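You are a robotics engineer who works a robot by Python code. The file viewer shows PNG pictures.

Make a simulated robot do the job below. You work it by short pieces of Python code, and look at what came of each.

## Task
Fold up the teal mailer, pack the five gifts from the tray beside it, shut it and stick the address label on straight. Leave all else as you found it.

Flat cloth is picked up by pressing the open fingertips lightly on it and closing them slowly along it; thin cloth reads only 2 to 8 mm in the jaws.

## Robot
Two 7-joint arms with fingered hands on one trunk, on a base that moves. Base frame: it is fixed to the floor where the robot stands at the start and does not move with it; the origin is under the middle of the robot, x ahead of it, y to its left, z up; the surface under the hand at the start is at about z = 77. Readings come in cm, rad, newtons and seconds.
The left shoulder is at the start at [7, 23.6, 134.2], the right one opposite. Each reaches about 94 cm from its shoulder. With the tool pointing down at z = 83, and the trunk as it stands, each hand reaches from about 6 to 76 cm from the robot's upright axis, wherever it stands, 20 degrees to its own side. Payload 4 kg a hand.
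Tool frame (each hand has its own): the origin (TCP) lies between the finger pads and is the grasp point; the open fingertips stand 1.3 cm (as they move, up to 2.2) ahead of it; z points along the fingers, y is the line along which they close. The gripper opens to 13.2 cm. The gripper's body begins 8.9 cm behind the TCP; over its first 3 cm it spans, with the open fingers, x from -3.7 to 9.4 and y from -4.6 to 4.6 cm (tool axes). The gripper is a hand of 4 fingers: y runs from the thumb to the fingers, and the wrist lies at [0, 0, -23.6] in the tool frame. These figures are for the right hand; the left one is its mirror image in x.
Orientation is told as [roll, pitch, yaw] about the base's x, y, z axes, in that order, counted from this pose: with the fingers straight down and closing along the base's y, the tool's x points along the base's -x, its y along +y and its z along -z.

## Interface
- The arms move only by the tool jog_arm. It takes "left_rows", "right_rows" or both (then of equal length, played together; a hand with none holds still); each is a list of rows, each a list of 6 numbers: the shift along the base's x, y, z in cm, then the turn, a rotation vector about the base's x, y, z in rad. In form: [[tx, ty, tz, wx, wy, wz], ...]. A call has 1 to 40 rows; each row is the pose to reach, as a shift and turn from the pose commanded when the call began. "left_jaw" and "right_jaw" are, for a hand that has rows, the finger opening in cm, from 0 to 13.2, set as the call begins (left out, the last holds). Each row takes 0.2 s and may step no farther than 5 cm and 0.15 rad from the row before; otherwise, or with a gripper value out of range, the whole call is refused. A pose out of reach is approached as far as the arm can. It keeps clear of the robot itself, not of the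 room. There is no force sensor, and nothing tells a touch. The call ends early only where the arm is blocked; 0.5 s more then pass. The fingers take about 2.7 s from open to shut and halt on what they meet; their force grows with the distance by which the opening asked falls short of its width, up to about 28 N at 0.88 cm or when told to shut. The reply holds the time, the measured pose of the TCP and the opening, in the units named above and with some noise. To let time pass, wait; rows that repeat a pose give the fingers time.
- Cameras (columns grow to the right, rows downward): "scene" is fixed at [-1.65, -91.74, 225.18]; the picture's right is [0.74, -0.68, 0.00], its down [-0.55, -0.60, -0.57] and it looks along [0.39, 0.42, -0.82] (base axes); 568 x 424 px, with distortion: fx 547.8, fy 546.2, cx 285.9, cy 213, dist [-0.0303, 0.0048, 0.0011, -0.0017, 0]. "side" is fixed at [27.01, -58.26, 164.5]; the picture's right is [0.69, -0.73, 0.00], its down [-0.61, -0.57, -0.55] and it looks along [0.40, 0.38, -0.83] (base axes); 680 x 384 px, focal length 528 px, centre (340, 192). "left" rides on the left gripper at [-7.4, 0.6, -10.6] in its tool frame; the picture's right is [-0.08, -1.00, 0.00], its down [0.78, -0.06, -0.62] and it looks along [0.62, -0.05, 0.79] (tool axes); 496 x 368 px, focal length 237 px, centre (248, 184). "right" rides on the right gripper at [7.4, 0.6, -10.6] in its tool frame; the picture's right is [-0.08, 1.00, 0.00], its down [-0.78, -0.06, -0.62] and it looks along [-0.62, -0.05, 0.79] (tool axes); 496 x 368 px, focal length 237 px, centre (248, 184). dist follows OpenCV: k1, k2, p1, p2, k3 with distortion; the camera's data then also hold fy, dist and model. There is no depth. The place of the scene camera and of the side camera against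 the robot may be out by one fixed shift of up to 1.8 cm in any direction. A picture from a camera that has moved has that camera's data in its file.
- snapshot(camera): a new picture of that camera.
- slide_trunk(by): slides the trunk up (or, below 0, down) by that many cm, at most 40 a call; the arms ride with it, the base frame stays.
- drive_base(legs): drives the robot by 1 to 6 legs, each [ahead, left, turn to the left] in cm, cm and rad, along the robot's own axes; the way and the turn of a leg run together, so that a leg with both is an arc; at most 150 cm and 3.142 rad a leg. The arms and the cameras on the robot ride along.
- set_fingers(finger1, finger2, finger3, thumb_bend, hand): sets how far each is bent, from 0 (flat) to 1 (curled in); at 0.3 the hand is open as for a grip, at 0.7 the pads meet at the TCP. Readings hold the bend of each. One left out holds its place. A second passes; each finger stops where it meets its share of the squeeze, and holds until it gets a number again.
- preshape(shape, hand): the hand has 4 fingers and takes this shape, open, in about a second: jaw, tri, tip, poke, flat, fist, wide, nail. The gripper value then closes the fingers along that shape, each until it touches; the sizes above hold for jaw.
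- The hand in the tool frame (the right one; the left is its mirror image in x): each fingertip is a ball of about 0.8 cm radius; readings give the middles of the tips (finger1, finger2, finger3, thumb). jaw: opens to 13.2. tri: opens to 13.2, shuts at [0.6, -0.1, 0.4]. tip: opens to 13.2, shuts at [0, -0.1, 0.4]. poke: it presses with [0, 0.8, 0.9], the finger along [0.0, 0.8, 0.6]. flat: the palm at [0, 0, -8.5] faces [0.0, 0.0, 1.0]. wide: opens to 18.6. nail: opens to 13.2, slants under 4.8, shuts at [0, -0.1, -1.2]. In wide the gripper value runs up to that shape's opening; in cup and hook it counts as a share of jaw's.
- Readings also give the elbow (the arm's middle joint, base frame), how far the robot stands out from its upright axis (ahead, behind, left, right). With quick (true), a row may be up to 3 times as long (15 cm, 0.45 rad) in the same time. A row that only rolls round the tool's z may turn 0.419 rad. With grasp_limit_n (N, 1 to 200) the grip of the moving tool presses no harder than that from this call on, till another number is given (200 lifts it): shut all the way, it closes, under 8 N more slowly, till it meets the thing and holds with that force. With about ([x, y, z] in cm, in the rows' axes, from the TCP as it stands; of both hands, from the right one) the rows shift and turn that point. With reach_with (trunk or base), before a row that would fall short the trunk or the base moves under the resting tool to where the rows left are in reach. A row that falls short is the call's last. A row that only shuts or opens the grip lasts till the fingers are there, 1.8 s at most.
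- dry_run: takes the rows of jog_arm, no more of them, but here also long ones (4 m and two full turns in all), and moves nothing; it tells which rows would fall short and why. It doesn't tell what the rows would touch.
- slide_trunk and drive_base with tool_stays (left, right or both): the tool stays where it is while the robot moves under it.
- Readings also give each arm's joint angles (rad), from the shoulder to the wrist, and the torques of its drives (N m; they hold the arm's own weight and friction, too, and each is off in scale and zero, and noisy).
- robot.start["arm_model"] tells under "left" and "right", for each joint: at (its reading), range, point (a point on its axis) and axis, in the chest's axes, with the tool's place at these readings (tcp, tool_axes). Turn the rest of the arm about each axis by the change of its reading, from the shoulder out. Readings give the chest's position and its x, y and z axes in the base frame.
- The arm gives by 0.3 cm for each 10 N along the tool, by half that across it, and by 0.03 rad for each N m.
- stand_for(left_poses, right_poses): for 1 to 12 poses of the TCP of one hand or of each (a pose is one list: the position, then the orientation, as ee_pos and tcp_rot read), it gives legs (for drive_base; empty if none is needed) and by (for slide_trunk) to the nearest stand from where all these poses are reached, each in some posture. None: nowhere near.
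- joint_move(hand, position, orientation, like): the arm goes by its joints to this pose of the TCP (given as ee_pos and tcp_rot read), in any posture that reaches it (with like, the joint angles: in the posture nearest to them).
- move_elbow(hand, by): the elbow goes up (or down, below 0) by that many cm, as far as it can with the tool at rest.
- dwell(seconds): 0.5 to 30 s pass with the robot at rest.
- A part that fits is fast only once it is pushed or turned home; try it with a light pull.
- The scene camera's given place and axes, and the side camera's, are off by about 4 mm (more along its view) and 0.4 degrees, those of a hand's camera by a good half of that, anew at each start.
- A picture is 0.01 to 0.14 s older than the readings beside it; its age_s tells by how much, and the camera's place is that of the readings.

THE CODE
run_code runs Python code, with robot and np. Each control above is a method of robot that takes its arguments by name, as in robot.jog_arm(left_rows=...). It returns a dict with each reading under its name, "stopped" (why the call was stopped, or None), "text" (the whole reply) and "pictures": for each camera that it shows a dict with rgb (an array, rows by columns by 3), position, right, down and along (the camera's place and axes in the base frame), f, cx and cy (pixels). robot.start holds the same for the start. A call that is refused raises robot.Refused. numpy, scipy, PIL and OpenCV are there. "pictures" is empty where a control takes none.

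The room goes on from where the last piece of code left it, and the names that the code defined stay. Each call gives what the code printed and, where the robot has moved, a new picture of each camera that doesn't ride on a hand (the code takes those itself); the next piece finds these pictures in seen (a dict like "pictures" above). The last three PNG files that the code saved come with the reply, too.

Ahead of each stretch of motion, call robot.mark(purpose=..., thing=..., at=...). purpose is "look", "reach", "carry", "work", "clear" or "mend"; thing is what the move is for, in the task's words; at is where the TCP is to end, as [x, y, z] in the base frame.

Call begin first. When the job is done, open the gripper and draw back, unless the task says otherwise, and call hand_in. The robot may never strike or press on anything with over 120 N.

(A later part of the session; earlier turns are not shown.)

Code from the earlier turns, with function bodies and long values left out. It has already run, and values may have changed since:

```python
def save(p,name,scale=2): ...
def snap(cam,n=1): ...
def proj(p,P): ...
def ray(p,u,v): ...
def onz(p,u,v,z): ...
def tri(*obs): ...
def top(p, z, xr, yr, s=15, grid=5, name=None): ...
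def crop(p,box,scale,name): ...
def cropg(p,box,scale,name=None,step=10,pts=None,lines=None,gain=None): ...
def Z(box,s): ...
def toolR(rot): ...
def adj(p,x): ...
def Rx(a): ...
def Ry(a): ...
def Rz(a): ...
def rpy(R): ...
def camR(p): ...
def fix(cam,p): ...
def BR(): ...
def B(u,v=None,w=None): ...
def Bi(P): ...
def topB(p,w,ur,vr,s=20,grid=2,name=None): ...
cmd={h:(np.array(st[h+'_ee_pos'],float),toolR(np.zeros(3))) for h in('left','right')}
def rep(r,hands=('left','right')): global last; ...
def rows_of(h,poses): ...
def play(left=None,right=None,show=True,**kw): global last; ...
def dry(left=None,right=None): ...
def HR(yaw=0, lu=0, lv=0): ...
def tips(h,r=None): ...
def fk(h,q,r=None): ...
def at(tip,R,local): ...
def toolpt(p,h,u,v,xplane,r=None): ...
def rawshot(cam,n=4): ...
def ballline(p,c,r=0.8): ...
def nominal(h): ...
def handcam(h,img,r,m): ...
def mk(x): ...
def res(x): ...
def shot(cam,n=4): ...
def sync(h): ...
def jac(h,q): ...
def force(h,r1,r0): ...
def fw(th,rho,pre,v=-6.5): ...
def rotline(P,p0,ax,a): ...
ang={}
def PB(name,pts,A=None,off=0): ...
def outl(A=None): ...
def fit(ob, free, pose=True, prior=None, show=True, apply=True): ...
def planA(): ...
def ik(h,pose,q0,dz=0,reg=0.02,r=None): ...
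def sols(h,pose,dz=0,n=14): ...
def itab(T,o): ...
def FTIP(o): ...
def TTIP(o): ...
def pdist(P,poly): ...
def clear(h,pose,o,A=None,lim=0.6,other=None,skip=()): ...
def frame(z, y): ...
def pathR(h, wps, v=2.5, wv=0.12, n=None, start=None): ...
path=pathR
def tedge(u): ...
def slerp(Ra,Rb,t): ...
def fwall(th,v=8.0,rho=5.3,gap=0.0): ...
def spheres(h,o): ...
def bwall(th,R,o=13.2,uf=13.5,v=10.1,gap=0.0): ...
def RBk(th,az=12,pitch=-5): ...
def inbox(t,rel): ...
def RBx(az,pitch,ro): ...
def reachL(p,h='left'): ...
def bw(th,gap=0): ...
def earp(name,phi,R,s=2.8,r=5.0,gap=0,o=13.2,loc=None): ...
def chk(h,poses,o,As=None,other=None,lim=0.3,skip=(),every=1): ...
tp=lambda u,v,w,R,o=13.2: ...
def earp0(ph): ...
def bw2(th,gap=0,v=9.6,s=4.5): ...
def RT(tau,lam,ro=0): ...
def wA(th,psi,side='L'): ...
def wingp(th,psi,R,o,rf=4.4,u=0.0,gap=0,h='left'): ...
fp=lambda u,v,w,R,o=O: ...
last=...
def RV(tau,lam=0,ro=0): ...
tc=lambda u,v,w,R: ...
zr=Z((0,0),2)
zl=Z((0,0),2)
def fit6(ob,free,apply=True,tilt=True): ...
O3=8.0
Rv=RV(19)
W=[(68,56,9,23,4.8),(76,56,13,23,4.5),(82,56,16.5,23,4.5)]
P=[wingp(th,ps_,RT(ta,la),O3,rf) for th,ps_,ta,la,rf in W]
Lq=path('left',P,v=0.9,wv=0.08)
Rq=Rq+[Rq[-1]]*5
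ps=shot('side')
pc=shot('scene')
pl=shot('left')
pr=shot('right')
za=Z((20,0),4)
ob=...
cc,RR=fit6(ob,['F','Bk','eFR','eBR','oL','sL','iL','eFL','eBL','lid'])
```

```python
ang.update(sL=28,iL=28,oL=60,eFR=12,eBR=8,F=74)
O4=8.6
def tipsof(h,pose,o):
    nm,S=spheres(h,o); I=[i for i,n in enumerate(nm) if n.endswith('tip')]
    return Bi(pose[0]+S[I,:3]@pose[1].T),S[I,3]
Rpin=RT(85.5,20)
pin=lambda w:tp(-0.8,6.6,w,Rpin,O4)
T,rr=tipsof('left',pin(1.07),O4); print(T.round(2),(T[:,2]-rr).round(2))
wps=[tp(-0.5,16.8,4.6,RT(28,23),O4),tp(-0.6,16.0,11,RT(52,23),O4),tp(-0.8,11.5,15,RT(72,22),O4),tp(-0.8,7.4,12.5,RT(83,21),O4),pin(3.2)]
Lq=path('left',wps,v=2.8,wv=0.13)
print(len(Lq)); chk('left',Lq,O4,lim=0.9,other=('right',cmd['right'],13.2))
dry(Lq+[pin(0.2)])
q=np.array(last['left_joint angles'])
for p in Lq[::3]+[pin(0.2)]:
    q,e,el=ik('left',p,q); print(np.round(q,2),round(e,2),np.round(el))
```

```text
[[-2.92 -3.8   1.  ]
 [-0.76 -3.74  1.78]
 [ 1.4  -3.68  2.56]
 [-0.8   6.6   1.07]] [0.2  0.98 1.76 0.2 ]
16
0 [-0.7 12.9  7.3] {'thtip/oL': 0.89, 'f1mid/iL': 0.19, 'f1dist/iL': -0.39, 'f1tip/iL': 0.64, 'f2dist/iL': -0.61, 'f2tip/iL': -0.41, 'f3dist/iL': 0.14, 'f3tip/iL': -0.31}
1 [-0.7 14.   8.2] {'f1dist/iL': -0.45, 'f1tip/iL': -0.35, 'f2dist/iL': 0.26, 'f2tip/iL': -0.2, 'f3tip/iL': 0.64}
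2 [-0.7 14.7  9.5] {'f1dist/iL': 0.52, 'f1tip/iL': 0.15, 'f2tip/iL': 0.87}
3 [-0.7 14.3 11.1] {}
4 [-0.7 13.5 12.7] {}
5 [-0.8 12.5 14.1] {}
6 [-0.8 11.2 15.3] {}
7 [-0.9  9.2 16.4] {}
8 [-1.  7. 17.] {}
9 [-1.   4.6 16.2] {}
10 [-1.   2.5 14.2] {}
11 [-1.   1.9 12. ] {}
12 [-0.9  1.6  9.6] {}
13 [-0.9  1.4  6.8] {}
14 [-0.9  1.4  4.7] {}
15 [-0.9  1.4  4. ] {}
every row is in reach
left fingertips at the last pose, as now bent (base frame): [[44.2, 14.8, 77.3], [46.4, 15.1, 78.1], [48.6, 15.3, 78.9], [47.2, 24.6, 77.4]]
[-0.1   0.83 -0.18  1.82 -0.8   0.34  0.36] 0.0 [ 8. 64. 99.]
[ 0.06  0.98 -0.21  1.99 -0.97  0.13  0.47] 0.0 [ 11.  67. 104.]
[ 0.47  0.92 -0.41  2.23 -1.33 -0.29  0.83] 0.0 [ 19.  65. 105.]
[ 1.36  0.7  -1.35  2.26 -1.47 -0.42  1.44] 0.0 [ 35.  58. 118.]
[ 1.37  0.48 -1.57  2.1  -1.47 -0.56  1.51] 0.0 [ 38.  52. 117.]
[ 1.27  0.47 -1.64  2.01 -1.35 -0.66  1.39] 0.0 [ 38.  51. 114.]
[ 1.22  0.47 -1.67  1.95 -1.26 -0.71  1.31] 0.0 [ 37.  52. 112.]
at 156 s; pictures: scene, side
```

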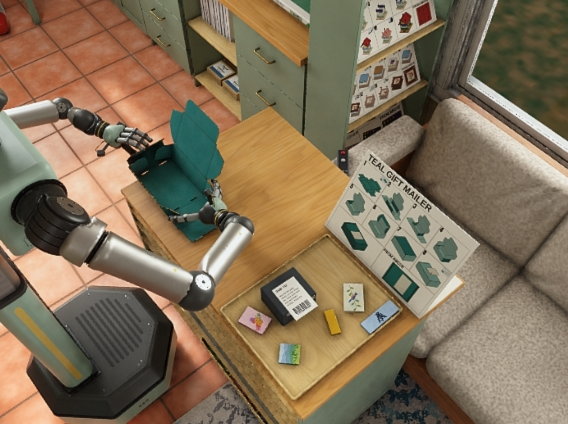

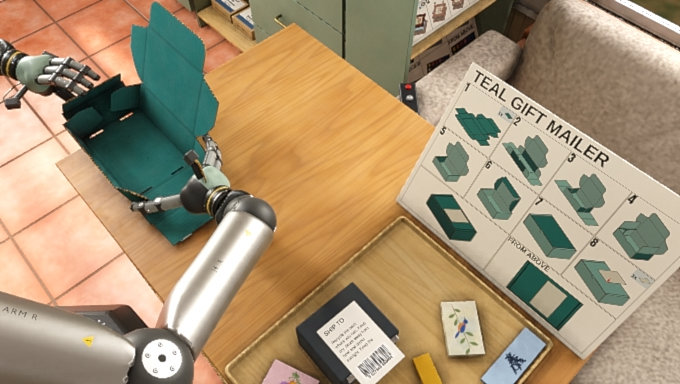

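```python
robot.mark(purpose='mend',thing='floor of the mailer, to hold it still',at=[float(x) for x in Lq[-1][0]])
r=play(Lq,[cmd['right']]*len(Lq),left_jaw=O4,right_jaw=18.6,grasp_limit_n=200)
print(Bi(tips('right')).round(2)); print(Bi(tips('left')).round(2))
ps=shot('side'); pc=shot('scene'); pl=shot('left'); pr=shot('right')
cropg(pr,(0,0,496,368),2,'c.png',lines=outl(),gain=0.7)
cropg(pl,(0,0,496,368),2,'b.png',lines=outl(),gain=0.7)
cropg(ps,(20,0,290,260),4,'a.png',lines=outl(),gain=0.6)
```

```text
left pos [46.72 19.8  81.17] err [ 0.08 -0.13  0.06] roterr [-0.008  0.     0.004] w 8.62 box [-0.85  1.26  4.07]
   q [1.456, 0.438, -1.857, 2.044, -1.194, -0.592, 1.473] tau [19.29, 0.93, 8.18, 0.56, 0.21, -0.31, 0.1]
right pos [48.69  5.74 80.4 ] err [-0.02 -0.12 -0.15] roterr [0.001 0.004 0.005] w 18.53 box [  2.29 -12.59   3.3 ]
   q [0.66, 0.848, -1.084, 1.47, -0.801, 0.653, 1.963] tau [15.42, 5.89, 9.48, 3.09, 0.89, 0.51, -0.03]
['clock: 160.8', "left joints allow a turn about the tool's z of: [4.712, -1.571]", "right joints allow a turn about the tool's z of: [1.222, -5.76]"]
[[ 12.46 -11.92   5.82]
 [ 12.47 -12.6    3.65]
 [ 12.6  -13.28   1.48]
 [ -7.49 -15.31   3.85]]
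[[-2.85 -3.91  3.27]
 [-0.61 -3.93  4.05]
 [ 1.58 -3.81  4.7 ]
 [-0.73  6.48  3.21]]
at 161 s; pictures: scene, side, c.png, b.png, a.png
```

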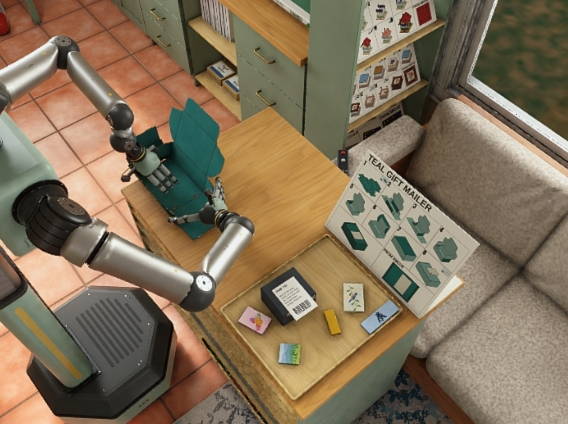

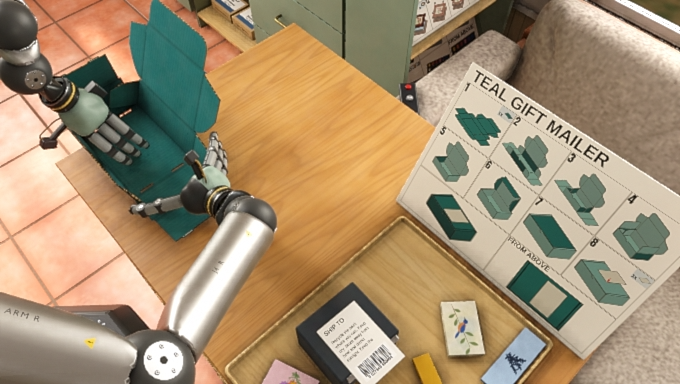

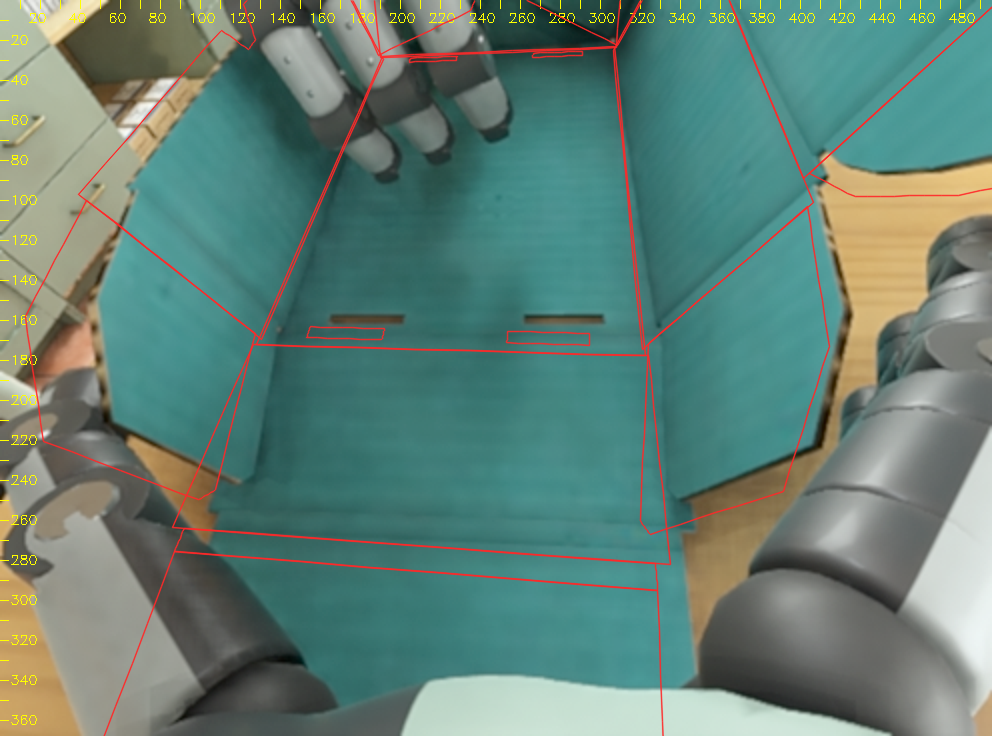

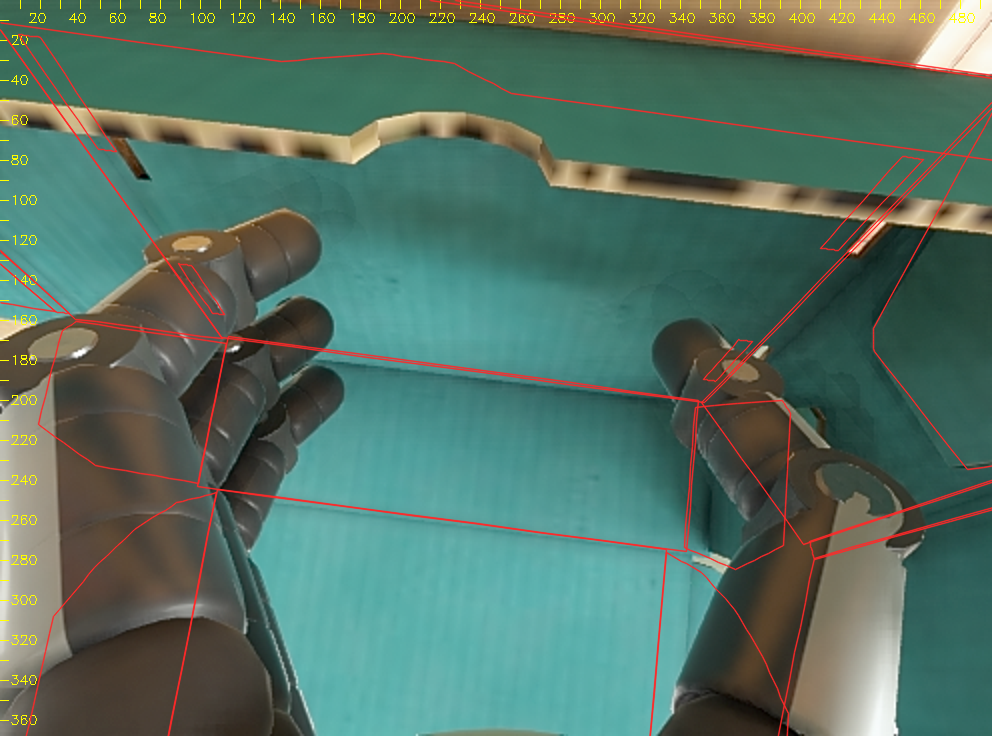

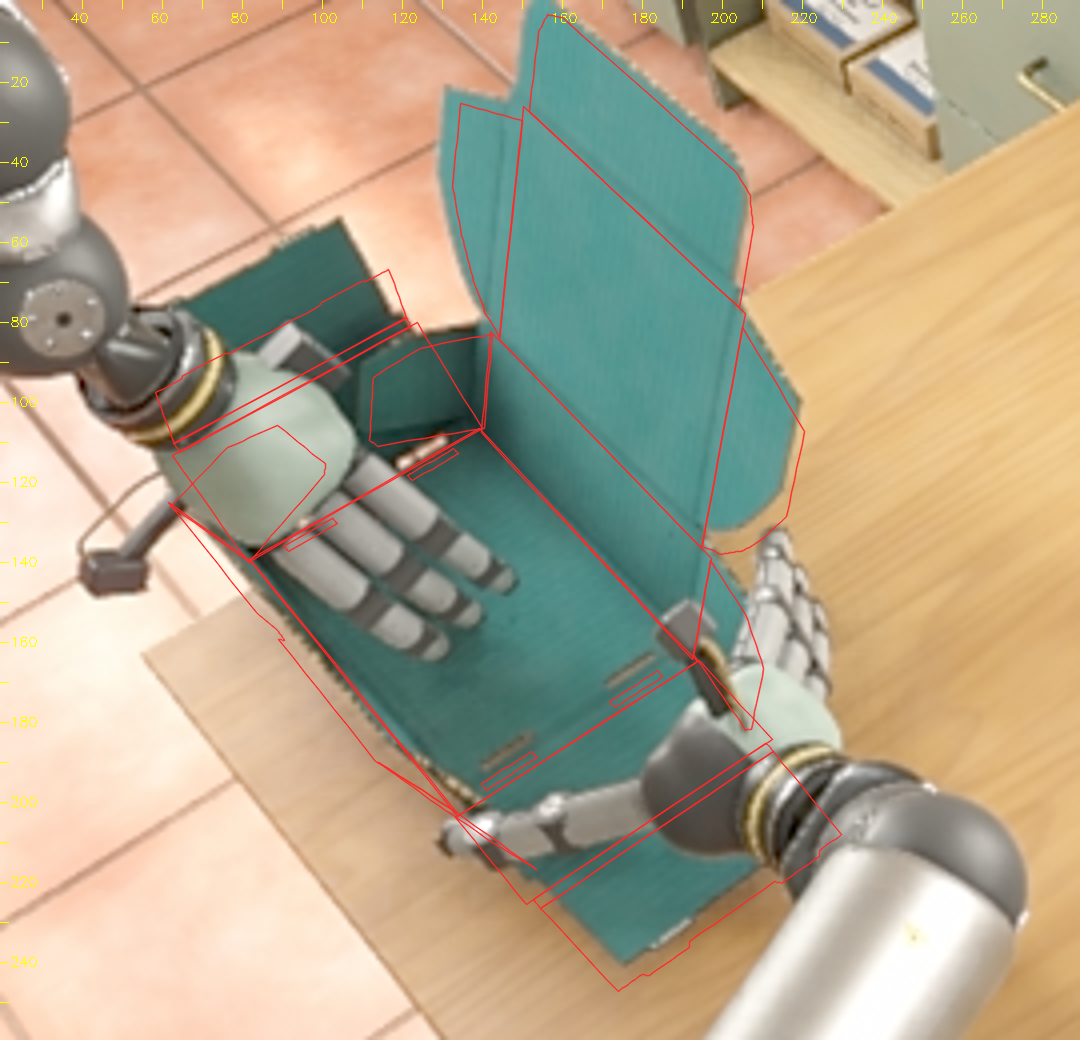

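```python
ang.update(wA(58,30)); ang.update(F=80)
ob=[(pr,zr(367,319),'floor',(-3.67,-10.17)),(pr,zr(564,319),'floor',(3.67,-10.17)),(pr,zr(694,531),'oR',(7.03,-17.35)),(pr,zr(209,511),'oR',(-7.03,-17.35)),
(pr,zr(243,485),'eFR',(-7.7,-16.95)),(pr,zr(108,421),'eFR',(-11.65,-16.95)),(pr,zr(94,298),'eFR',(-13.05,-14.5)),(pr,zr(130,186),'F',(-13.5,-10.5)),
(pr,zr(676,500),'eBR',(7.7,-16.95)),(pr,zr(821,448),'eBR',(11.65,-16.95)),(pr,zr(848,298),'eBR',(13.05,-14.5)),(pr,zr(827,174),'Bk',(13.45,-10.5)),
(ps,za(423,453),'floor',(3.67,10.17)),(ps,za(630,668),'floor',(3.67,-10.17)),(ps,za(507,751),'floor',(-3.67,-10.17)),(ps,za(341,217),'iL',(6.3,24.25)),(ps,za(625,966),'iR',(-6.3,-24.25)),
(ps,za(445,86),'dL',(24.1,15.2)),(ps,za(803,402),'dR',(24.1,-15.2)),(pl,zl(352,158),'F',(-13.5,-1.1)),(pl,zl(552,180),'F',(-13.5,1.1)),(pl,zl(856,256),'floor',(-2.25,10.17)),(ps,za(395,322),'oL',[(7.03,17.35),(-7.03,17.35)])]
cc,RR=fit6(ob,['F','Bk','eFR','eBR','oL','iL','lid'],tilt=False)
print(Bi(tips('right')).round(2)); print(Bi(tips('left')).round(2))
cropg(pr,(0,0,496,368),2,'c.png',lines=outl(),gain=0.7)
cropg(pl,(0,0,496,368),2,'b.png',lines=outl(),gain=0.7)
print(clear('left',cmd['left'],O4,lim=1.5))
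```

```text
c [47.84 19.22 77.09] yaw -3.17 roll,pitch [ 0. -0.] {'F': 78.6, 'Bk': 65.9, 'eFR': 12.1, 'eBR': 7.5, 'oL': 62.0, 'iL': 7.5, 'lid': -1.4} res [-0.4  0.2  0.8 -0.   1.8 -1.3 -1.2 -0.7 -1.8 -1.7  1.5 -0.8 -2.5 -0.8 -2.1 -4.2  2.  -0.6 -3.3 -2.6  2.   3.7 -0.2 -0.6  0.6  0.7  1.8  1.1  1.5
  1.1  0.  -0.   1.3  0.9  0.3  1.9  0.   1.7 -0.5  0.2 -0.3  0.4 -1.4 -1.6 -0.   0. ]
[[ 11.78 -13.03   5.82]
 [ 11.76 -13.72   3.65]
 [ 11.87 -14.4    1.48]
 [ -8.27 -15.85   3.85]]
[[-3.29 -4.59  3.27]
 [-1.06 -4.67  4.05]
 [ 1.13 -4.61  4.7 ]
 [-0.88  5.74  3.21]]
{}
at 161 s; pictures: c.png, b.png
```

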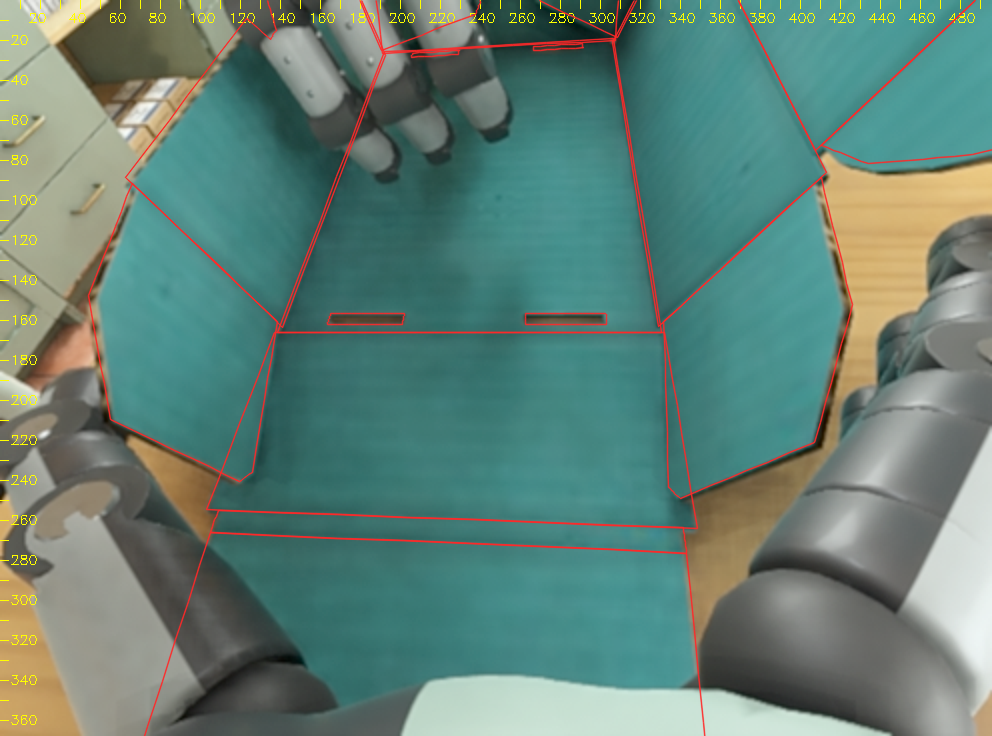

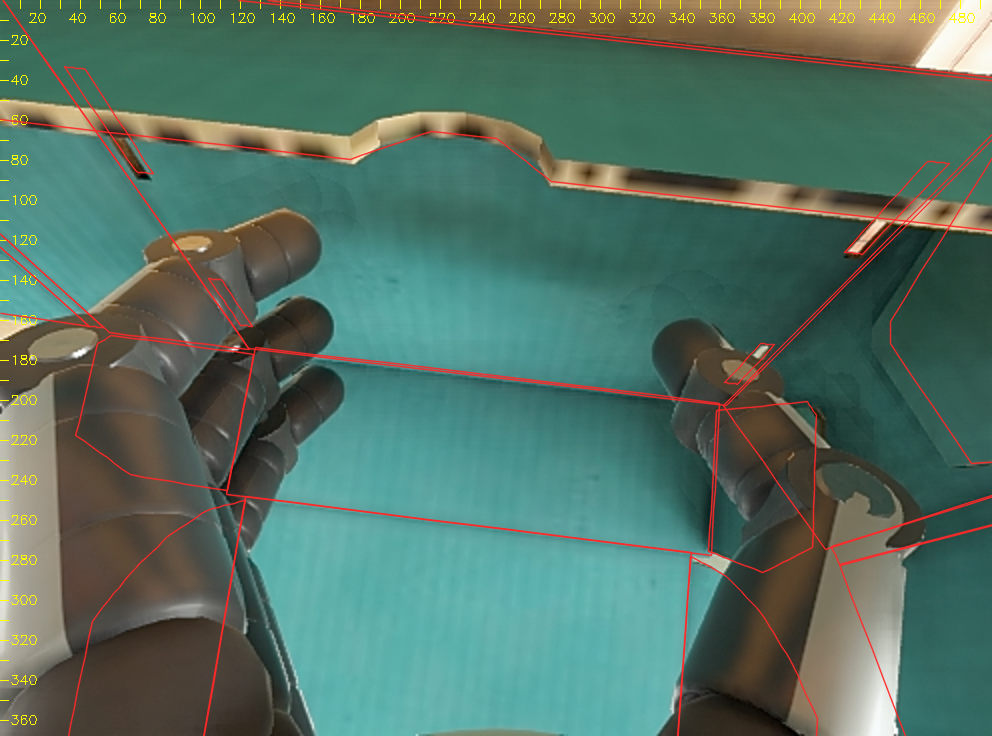

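```python
ang.update(sL=14,iL=14)
O4=7.5
Rpin=RT(85.0,20)
pin=lambda w:tp(-0.3,7.2,w,Rpin,O4)
T,rr=tipsof('left',pin(1.07),O4); print(T.round(2),(T[:,2]-rr).round(2))
print(clear('left',pin(1.07),O4,dict(ang,F=90,Bk=90),lim=1.5,other=('right',tc(0,-6.8,3.95,RV(19)),7.2)))
Rv=RV(19)
Lq=path('left',[pin(2.0),pin(0.2)],n=5); Rq=path('right',[tc(0.4,-14.3,3.95,Rv)],n=5)
Rf=path('right',[tc(0.0,-10.5,4.0,Rv),tc(-0.1,-6.8,3.95,Rv)],v=1.2,start=Rq[-1])
d=dry(Lq,Rq+Rf)
if 'every row' in d['text']:
    r0=last
    robot.mark(purpose='work',thing='floor of the mailer, held down',at=[float(x) for x in Lq[-1][0]])
    r=play(Lq,Rq,left_jaw=O4); print(force('left',r,r0)); print(Bi(tips('left')).round(2))
    robot.mark(purpose='work',thing='right ears of the mailer',at=[float(x) for x in Rf[-1][0]])
    r=play(None,[cmd['right']],right_jaw=7.2)
    print(Bi(tips('right')).round(2))
    ps=shot('side'); pr=shot('right')
    ang.update(eFR=62,eBR=66)
    cropg(pr,(0,0,496,368),2,'c.png',lines=outl(),gain=0.7)
    cropg(ps,(20,0,290,260),4,'a.png',lines=outl(),gain=0.6)
```

```text
[[-2.42 -2.11  0.97]
 [-0.26 -2.05  1.76]
 [ 1.91 -1.98  2.54]
 [-0.3   7.2   1.07]] [0.17 0.96 1.74 0.2 ]
{'f1dist/floor': 0.42, 'f1tip/floor': -0.05, 'f2dist/floor': 1.2, 'f2tip/floor': 0.74, 'thdist/floor': 0.42, 'thtip/floor': -0.02, 'f1prox/F': 1.12, 'thmid/eFL': 1.24, 'f1dist/table': 0.64, 'f1tip/table': 0.17, 'f2dist/table': 1.42, 'f2tip/table': 0.96, 'thdist/table': 0.64, 'thtip/table': 0.2, 'f1mid/other thtip': 1.73}
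every row is in reach
left fingertips at the last pose, as now bent (base frame): [[45.3, 16.7, 77.4], [47.4, 16.6, 78.2], [49.6, 16.6, 78.8], [48.0, 27.0, 77.3]]
right fingertips at the last pose, as now bent (base frame): [[57.5, 11.4, 83.6], [57.4, 10.8, 81.4], [57.3, 10.0, 79.2], [37.2, 11.4, 81.5]]
left pos [47.6  21.65 79.13] err [ 0.06 -0.12  1.03] roterr [-0.003  0.001  0.002] w 7.29 box [-0.38  2.42  2.03]
   q [1.414, 0.489, -1.869, 1.998, -1.126, -0.611, 1.384] tau [8.23, 1.74, 2.04, -1.54, -0.11, 0.85, 0.14]
right pos [47.45  4.81 81.04] err [ 0.   -0.11 -0.01] roterr [0.001 0.006 0.007] w 18.53 box [  0.41 -14.4    3.94]
   q [0.555, 0.916, -1.011, 1.583, -0.719, 0.595, 2.035] tau [14.26, 6.87, 9.57, 3.19, 0.99, 0.44, -0.03]
['clock: 163.0', "left joints allow a turn about the tool's z of: [4.538, -1.745]", "right joints allow a turn about the tool's z of: [1.222, -5.76]"]
[-3.758  2.77  27.525]
[[-2.32 -2.06  1.19]
 [-0.2  -2.08  1.95]
 [ 1.98 -1.96  2.75]
 [-0.33  6.97  1.35]]
right pos [47.5   4.79 81.04] err [ 0.05 -0.13 -0.01] roterr [0.003 0.002 0.004] w 15.97 box [  0.46 -14.42   3.94]
   q [0.553, 0.916, -1.009, 1.583, -0.716, 0.593, 2.033] tau [13.99, 6.61, 9.08, 3.18, 0.89, 0.55, -0.1]
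['clock: 164.3', "right joints allow a turn about the tool's z of: [1.222, -5.76]"]
[[  9.28 -14.07   6.24]
 [  9.94 -15.06   4.21]
 [  7.54 -14.72   1.58]
 [ -8.54 -15.     4.15]]
at 164 s; pictures: scene, side, c.png, a.png
```

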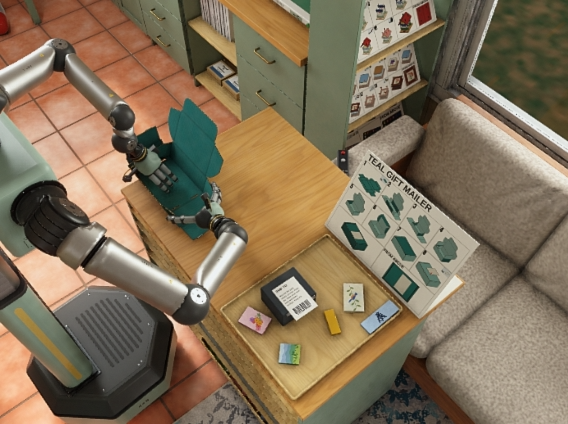

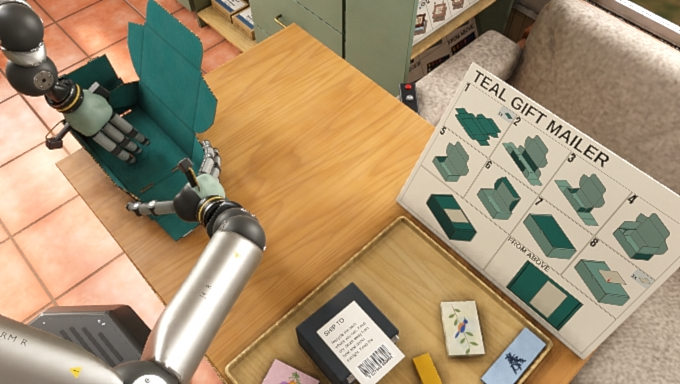

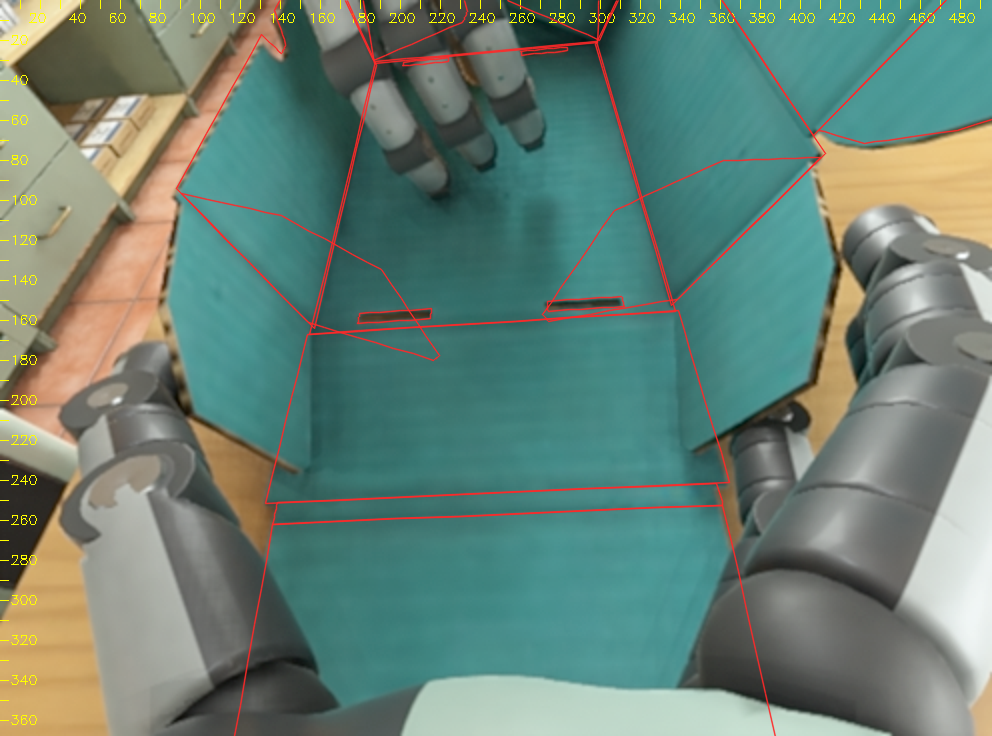

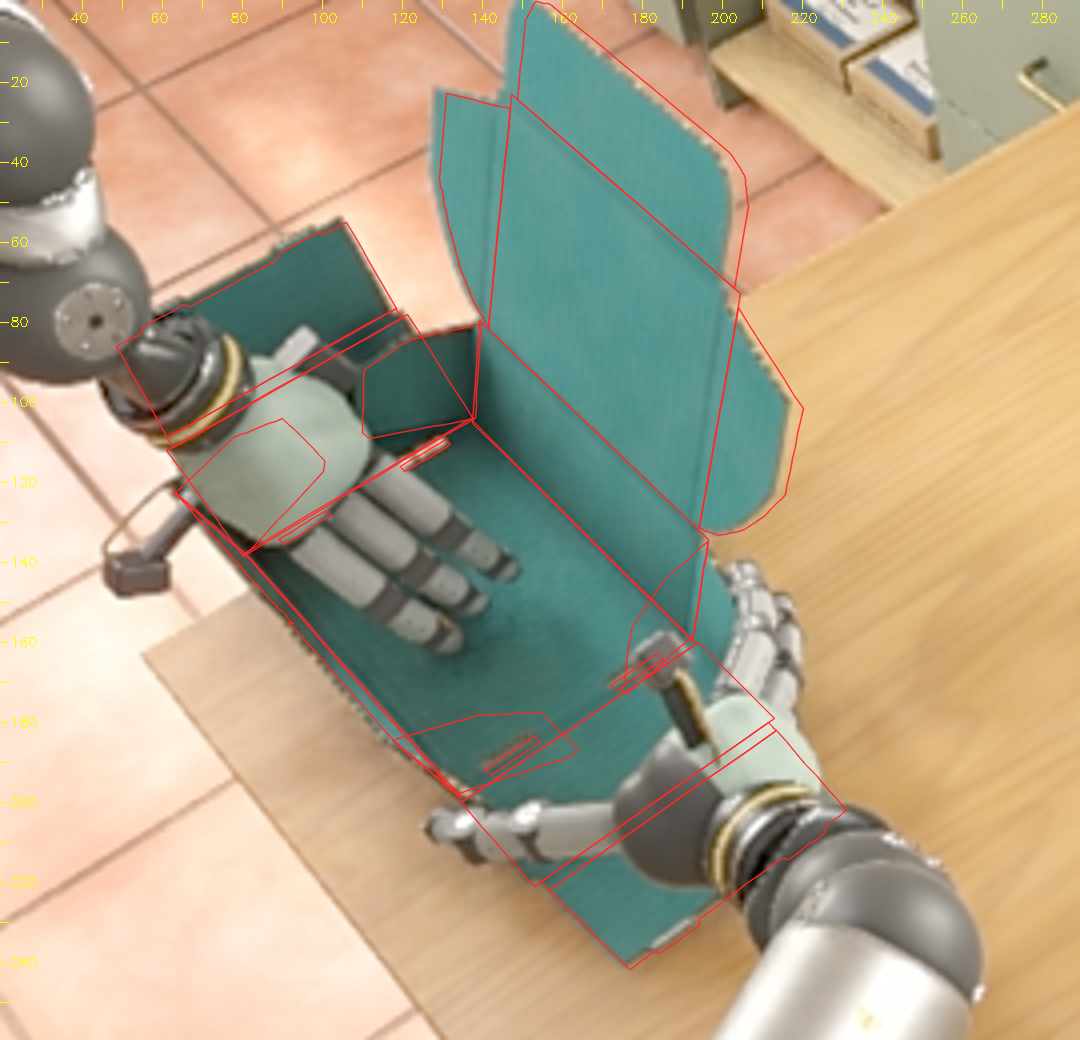

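```python
print(last['right_bend'],last['right_fingertips'])
r=robot.dwell(seconds=2); last=r
print(r['right_width'],r['right_bend'],r['right_fingertips']); print(Bi(tips('right')).round(2))
```

```text
[0.16, 0.1, 0.32, 0.02] [[2.3, 8.82, -0.45], [0.06, 9.48, -0.73], [-2.32, 7.09, 0.45], [0.0, -9.0, -0.57]]
9.24 [0.41, 0.39, 0.49, 0.42] [[2.28, 5.6, 0.52], [0.0, 5.89, 0.62], [-2.29, 4.29, 0.61], [0.06, -5.47, 0.34]]
[[  6.09 -13.07   5.96]
 [  6.38 -13.72   3.77]
 [  4.77 -14.48   1.61]
 [ -4.98 -14.03   3.96]]
at 166 s; pictures: scene, side
```

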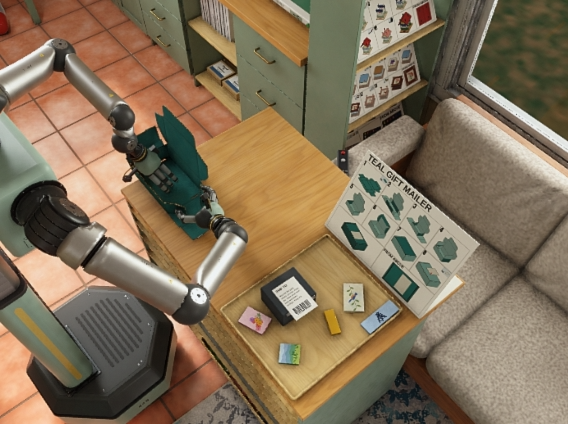

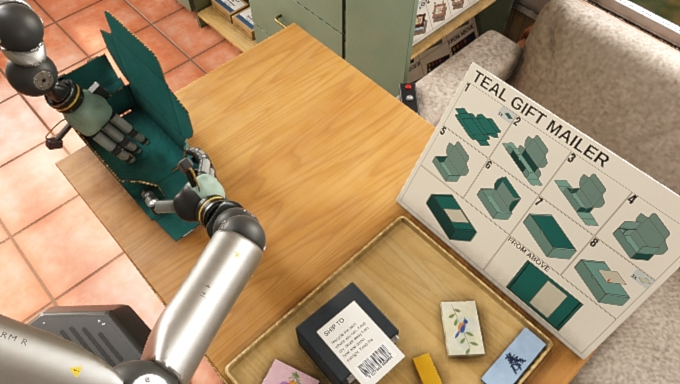

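```python
r=robot.dwell(seconds=1); last=r
print(r['right_width'],r['right_bend']); print(Bi(tips('right')).round(2))
ps=shot('side'); pr=shot('right'); pl=shot('left')
ang.update(eFR=50,eBR=50,Bk=88,F=84)
cropg(pr,(0,0,496,368),2,'c.png',lines=outl(),gain=0.7)
cropg(pl,(0,0,496,368),2,'b.png',lines=outl(),gain=0.7)
cropg(ps,(20,0,290,260),4,'a.png',lines=outl(),gain=0.6)
```

```text
6.34 [0.49, 0.47, 0.57, 0.5]
[[  4.79 -13.11   5.96]
 [  5.13 -13.82   3.84]
 [  3.44 -14.65   1.67]
 [ -3.68 -14.1    3.95]]
at 170 s; pictures: scene, side, c.png, b.png, a.png
```

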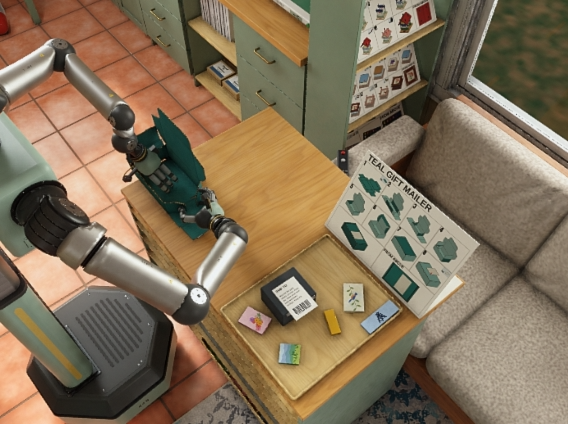

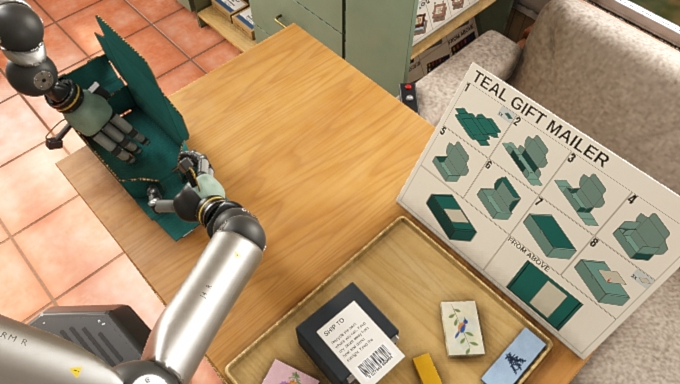

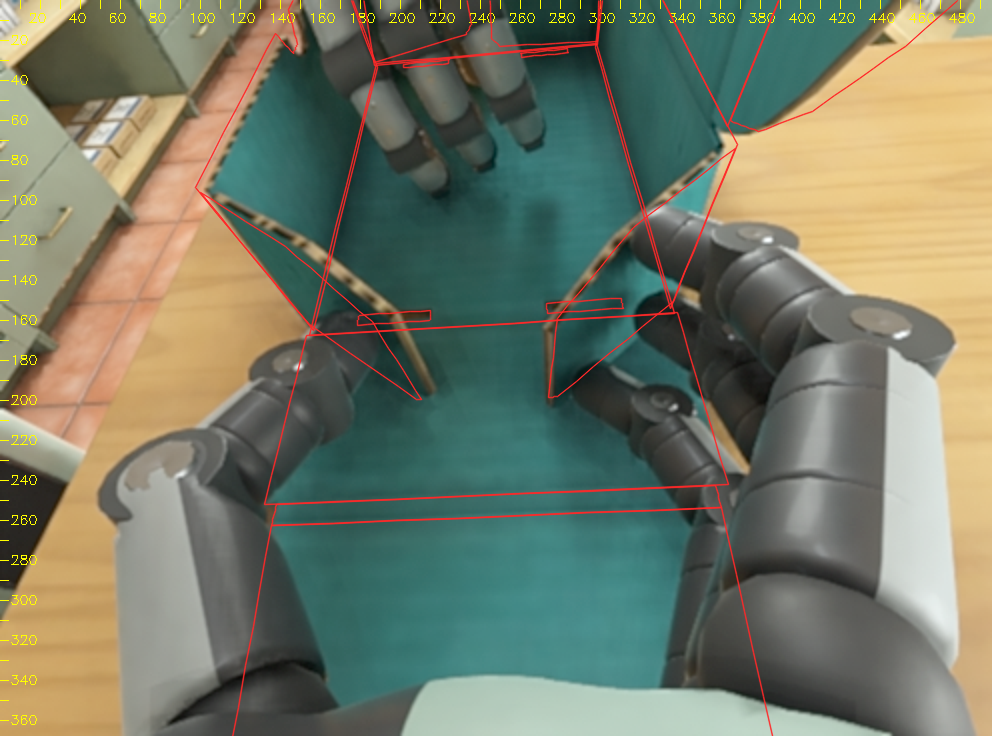

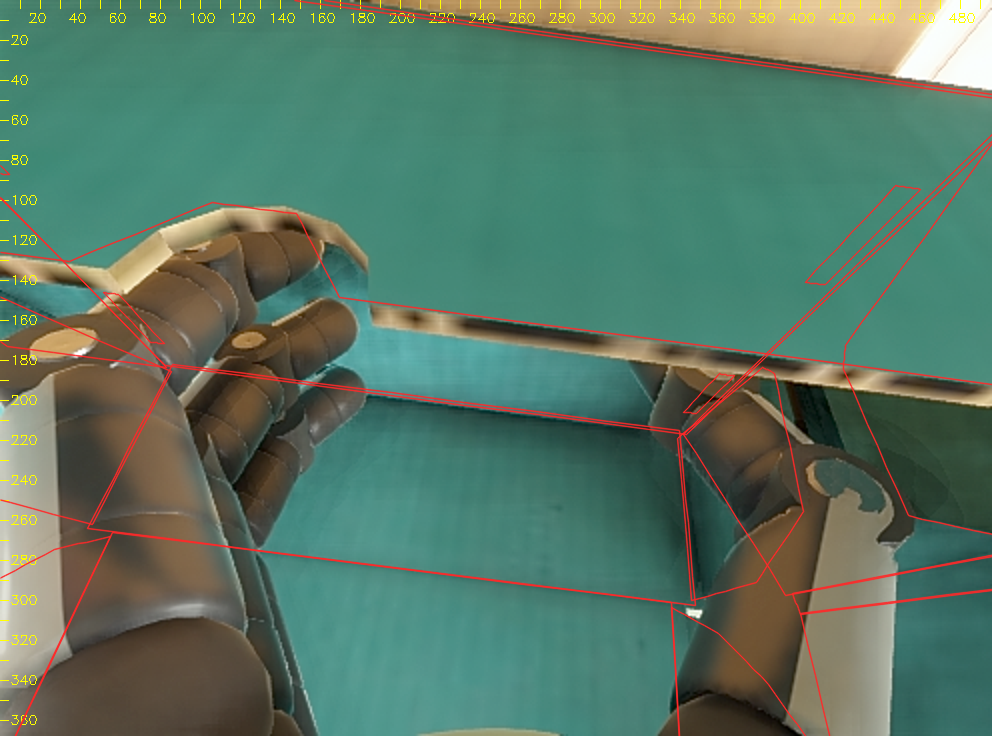

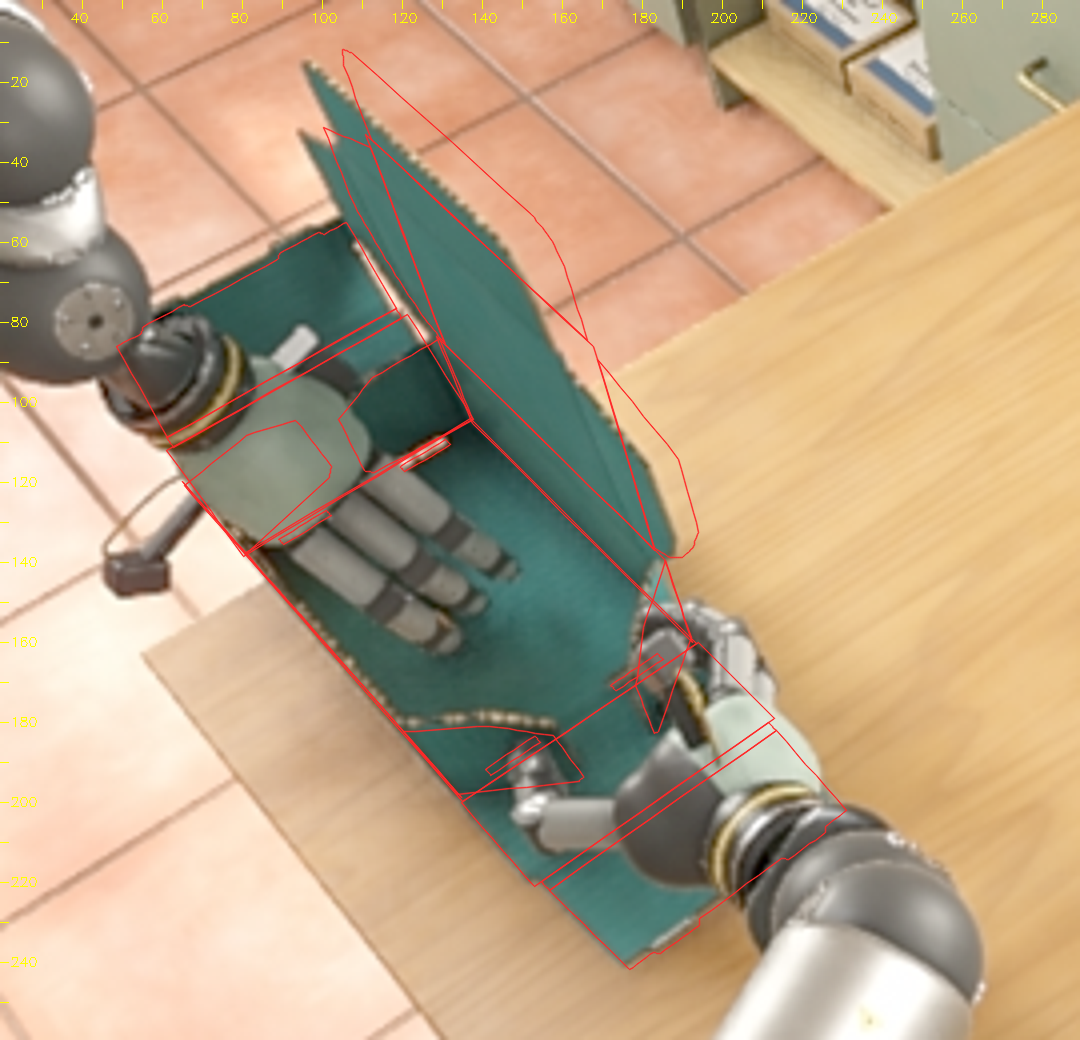

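```python
Rf=path('right',[tc(0.1,-10.5,3.95,Rv),tc(-0.1,-6.8,3.9,Rv)],v=1.0)
Lq=[pin(0.45)]
r0=last
robot.mark(purpose='work',thing='right ears of the mailer',at=[float(x) for x in Rf[-1][0]])
r=play(Lq,Rf,right_jaw=7.4)
print(Bi(tips('right')).round(2), force('right',r,r0))
ps=shot('side'); pr=shot('right'); pl=shot('left')
ang.update(eFR=150,eBR=150,Bk=66,F=72)
cropg(pr,(0,0,496,368),2,'c.png',lines=outl(),gain=0.7)
cropg(ps,(20,0,290,260),4,'a.png',lines=outl(),gain=0.6)
```

```text
left pos [47.62 21.71 79.21] err [ 0.08 -0.06  0.86] roterr [ 0.004 -0.003  0.007] w 7.47 box [-0.36  2.48  2.11]
   q [1.412, 0.482, -1.871, 1.998, -1.136, -0.621, 1.396] tau [11.53, 1.65, 3.46, -1.16, -0.68, 0.66, 0.27]
right pos [47.38 12.42 80.99] err [ 0.01 -0.01 -0.01] roterr [0.003 0.004 0.006] w 6.9 box [-0.08 -6.81  3.89]
   q [0.56, 0.789, -1.035, 1.62, -0.67, 0.442, 2.086] tau [14.03, 4.02, 9.0, 3.97, 1.09, 0.32, -0.02]
['clock: 172.2', "left joints allow a turn about the tool's z of: [4.538, -1.745]", "right joints allow a turn about the tool's z of: [1.222, -5.76]"]
[[ 4.41 -5.61  5.88]
 [ 4.28 -6.2   3.67]
 [ 3.28 -7.14  1.5 ]
 [-4.77 -6.59  3.86]] [-1.782 -5.156  2.253]
at 172 s; pictures: scene, side, c.png, a.png
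```

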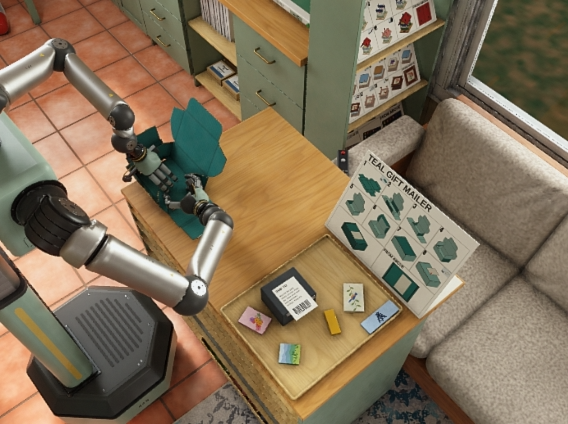

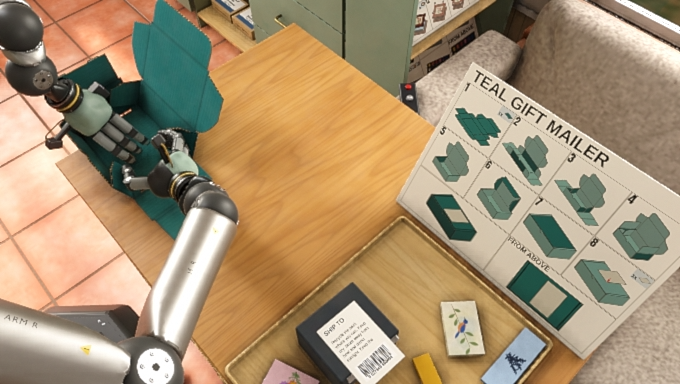

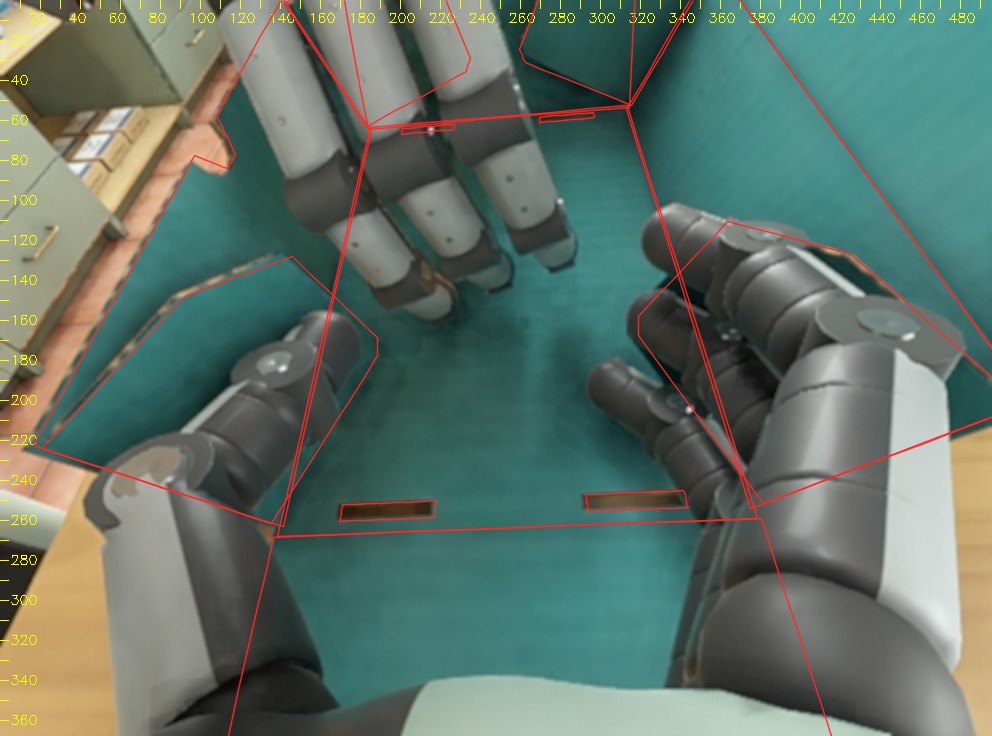

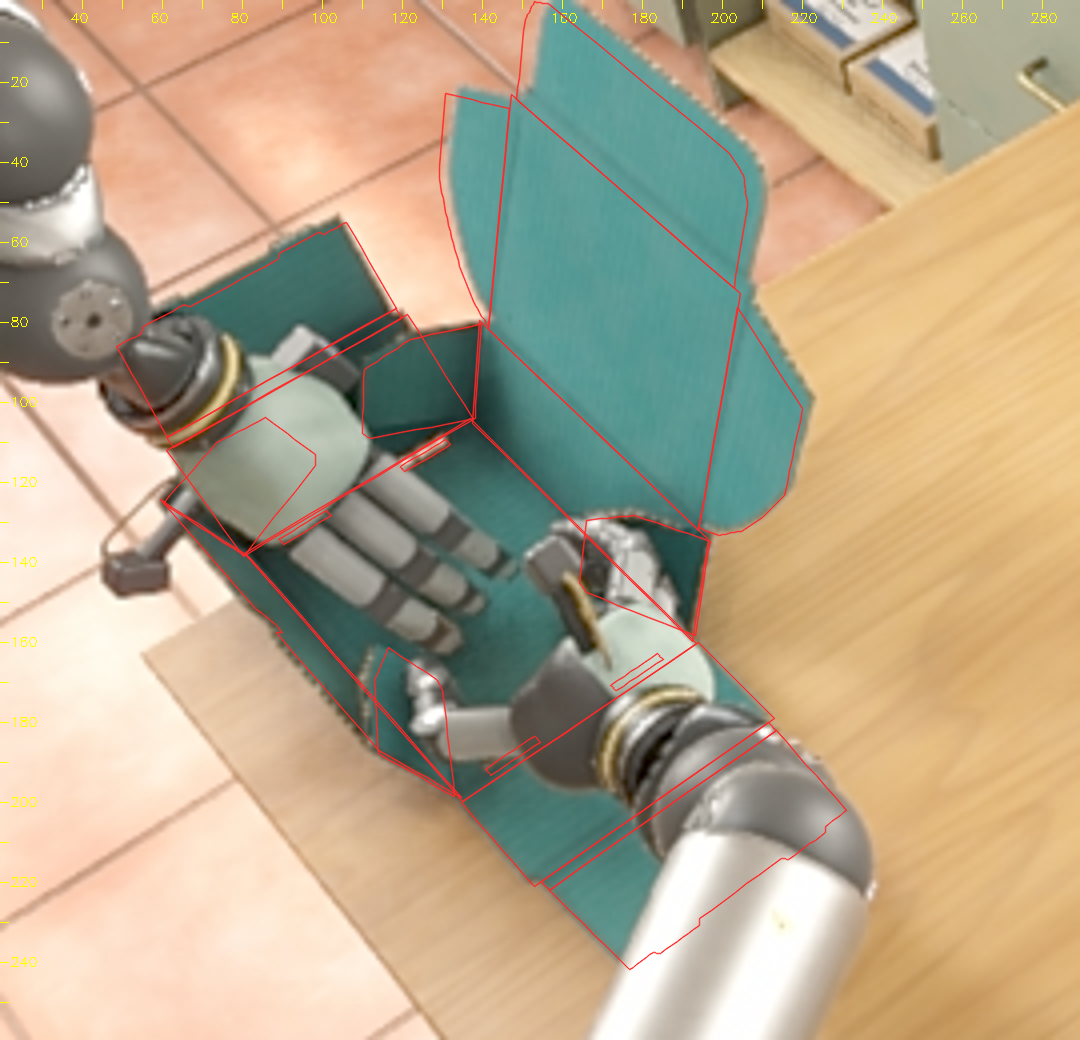

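```python
r=play(None,[tc(0.1,-6.75,3.9,Rv),tc(0.25,-6.7,3.9,Rv)],right_jaw=8.5,show=False)
print(Bi(tips('right')).round(2))
r=robot.dwell(seconds=3); last=r
Ra=path('right',[tc(0.2,-12.8,3.9,Rv)],v=1.8)
Rb=path('right',[tc(0.4,-14.3,3.5,Rv),tc(0.55,-13.6,3.0,Rv)],n=7,start=Ra[-1])
robot.mark(purpose='reach',thing='front and back walls of the mailer',at=[float(x) for x in B([0.4,-9.9,3.0])])
r=play(None,Ra,show=False)
r=play(None,Rb,right_jaw=18.6)
print(Bi(tips('right')).round(2))
ps=shot('side'); pr=shot('right')
ang.update(eFR=88,eBR=88,Bk=63,F=70)
cropg(pr,(0,0,496,368),2,'c.png',lines=outl(),gain=0.7)
cropg(ps,(20,0,290,260),4,'a.png',lines=outl(),gain=0.6)
```

```text
[[ 5.22 -5.24  5.76]
 [ 5.63 -6.03  3.6 ]
 [ 4.94 -6.55  1.33]
 [-5.23 -6.15  3.7 ]]
right pos [47.67  5.63 79.95] err [ 0.03  0.02 -0.15] roterr [0.005 0.004 0.006] w 18.36 box [  0.58 -13.57   2.85]
   q [0.553, 0.883, -1.021, 1.548, -0.717, 0.588, 2.011] tau [13.96, 7.44, 9.64, 3.66, 1.03, 0.38, 0.0]
['clock: 179.5', "right joints allow a turn about the tool's z of: [1.222, -5.76]"]
[[ 10.84 -13.92   5.39]
 [ 10.74 -14.64   3.25]
 [ 10.74 -15.37   1.02]
 [ -9.5  -15.03   3.41]]
at 179 s; pictures: scene, side, c.png, a.png
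```

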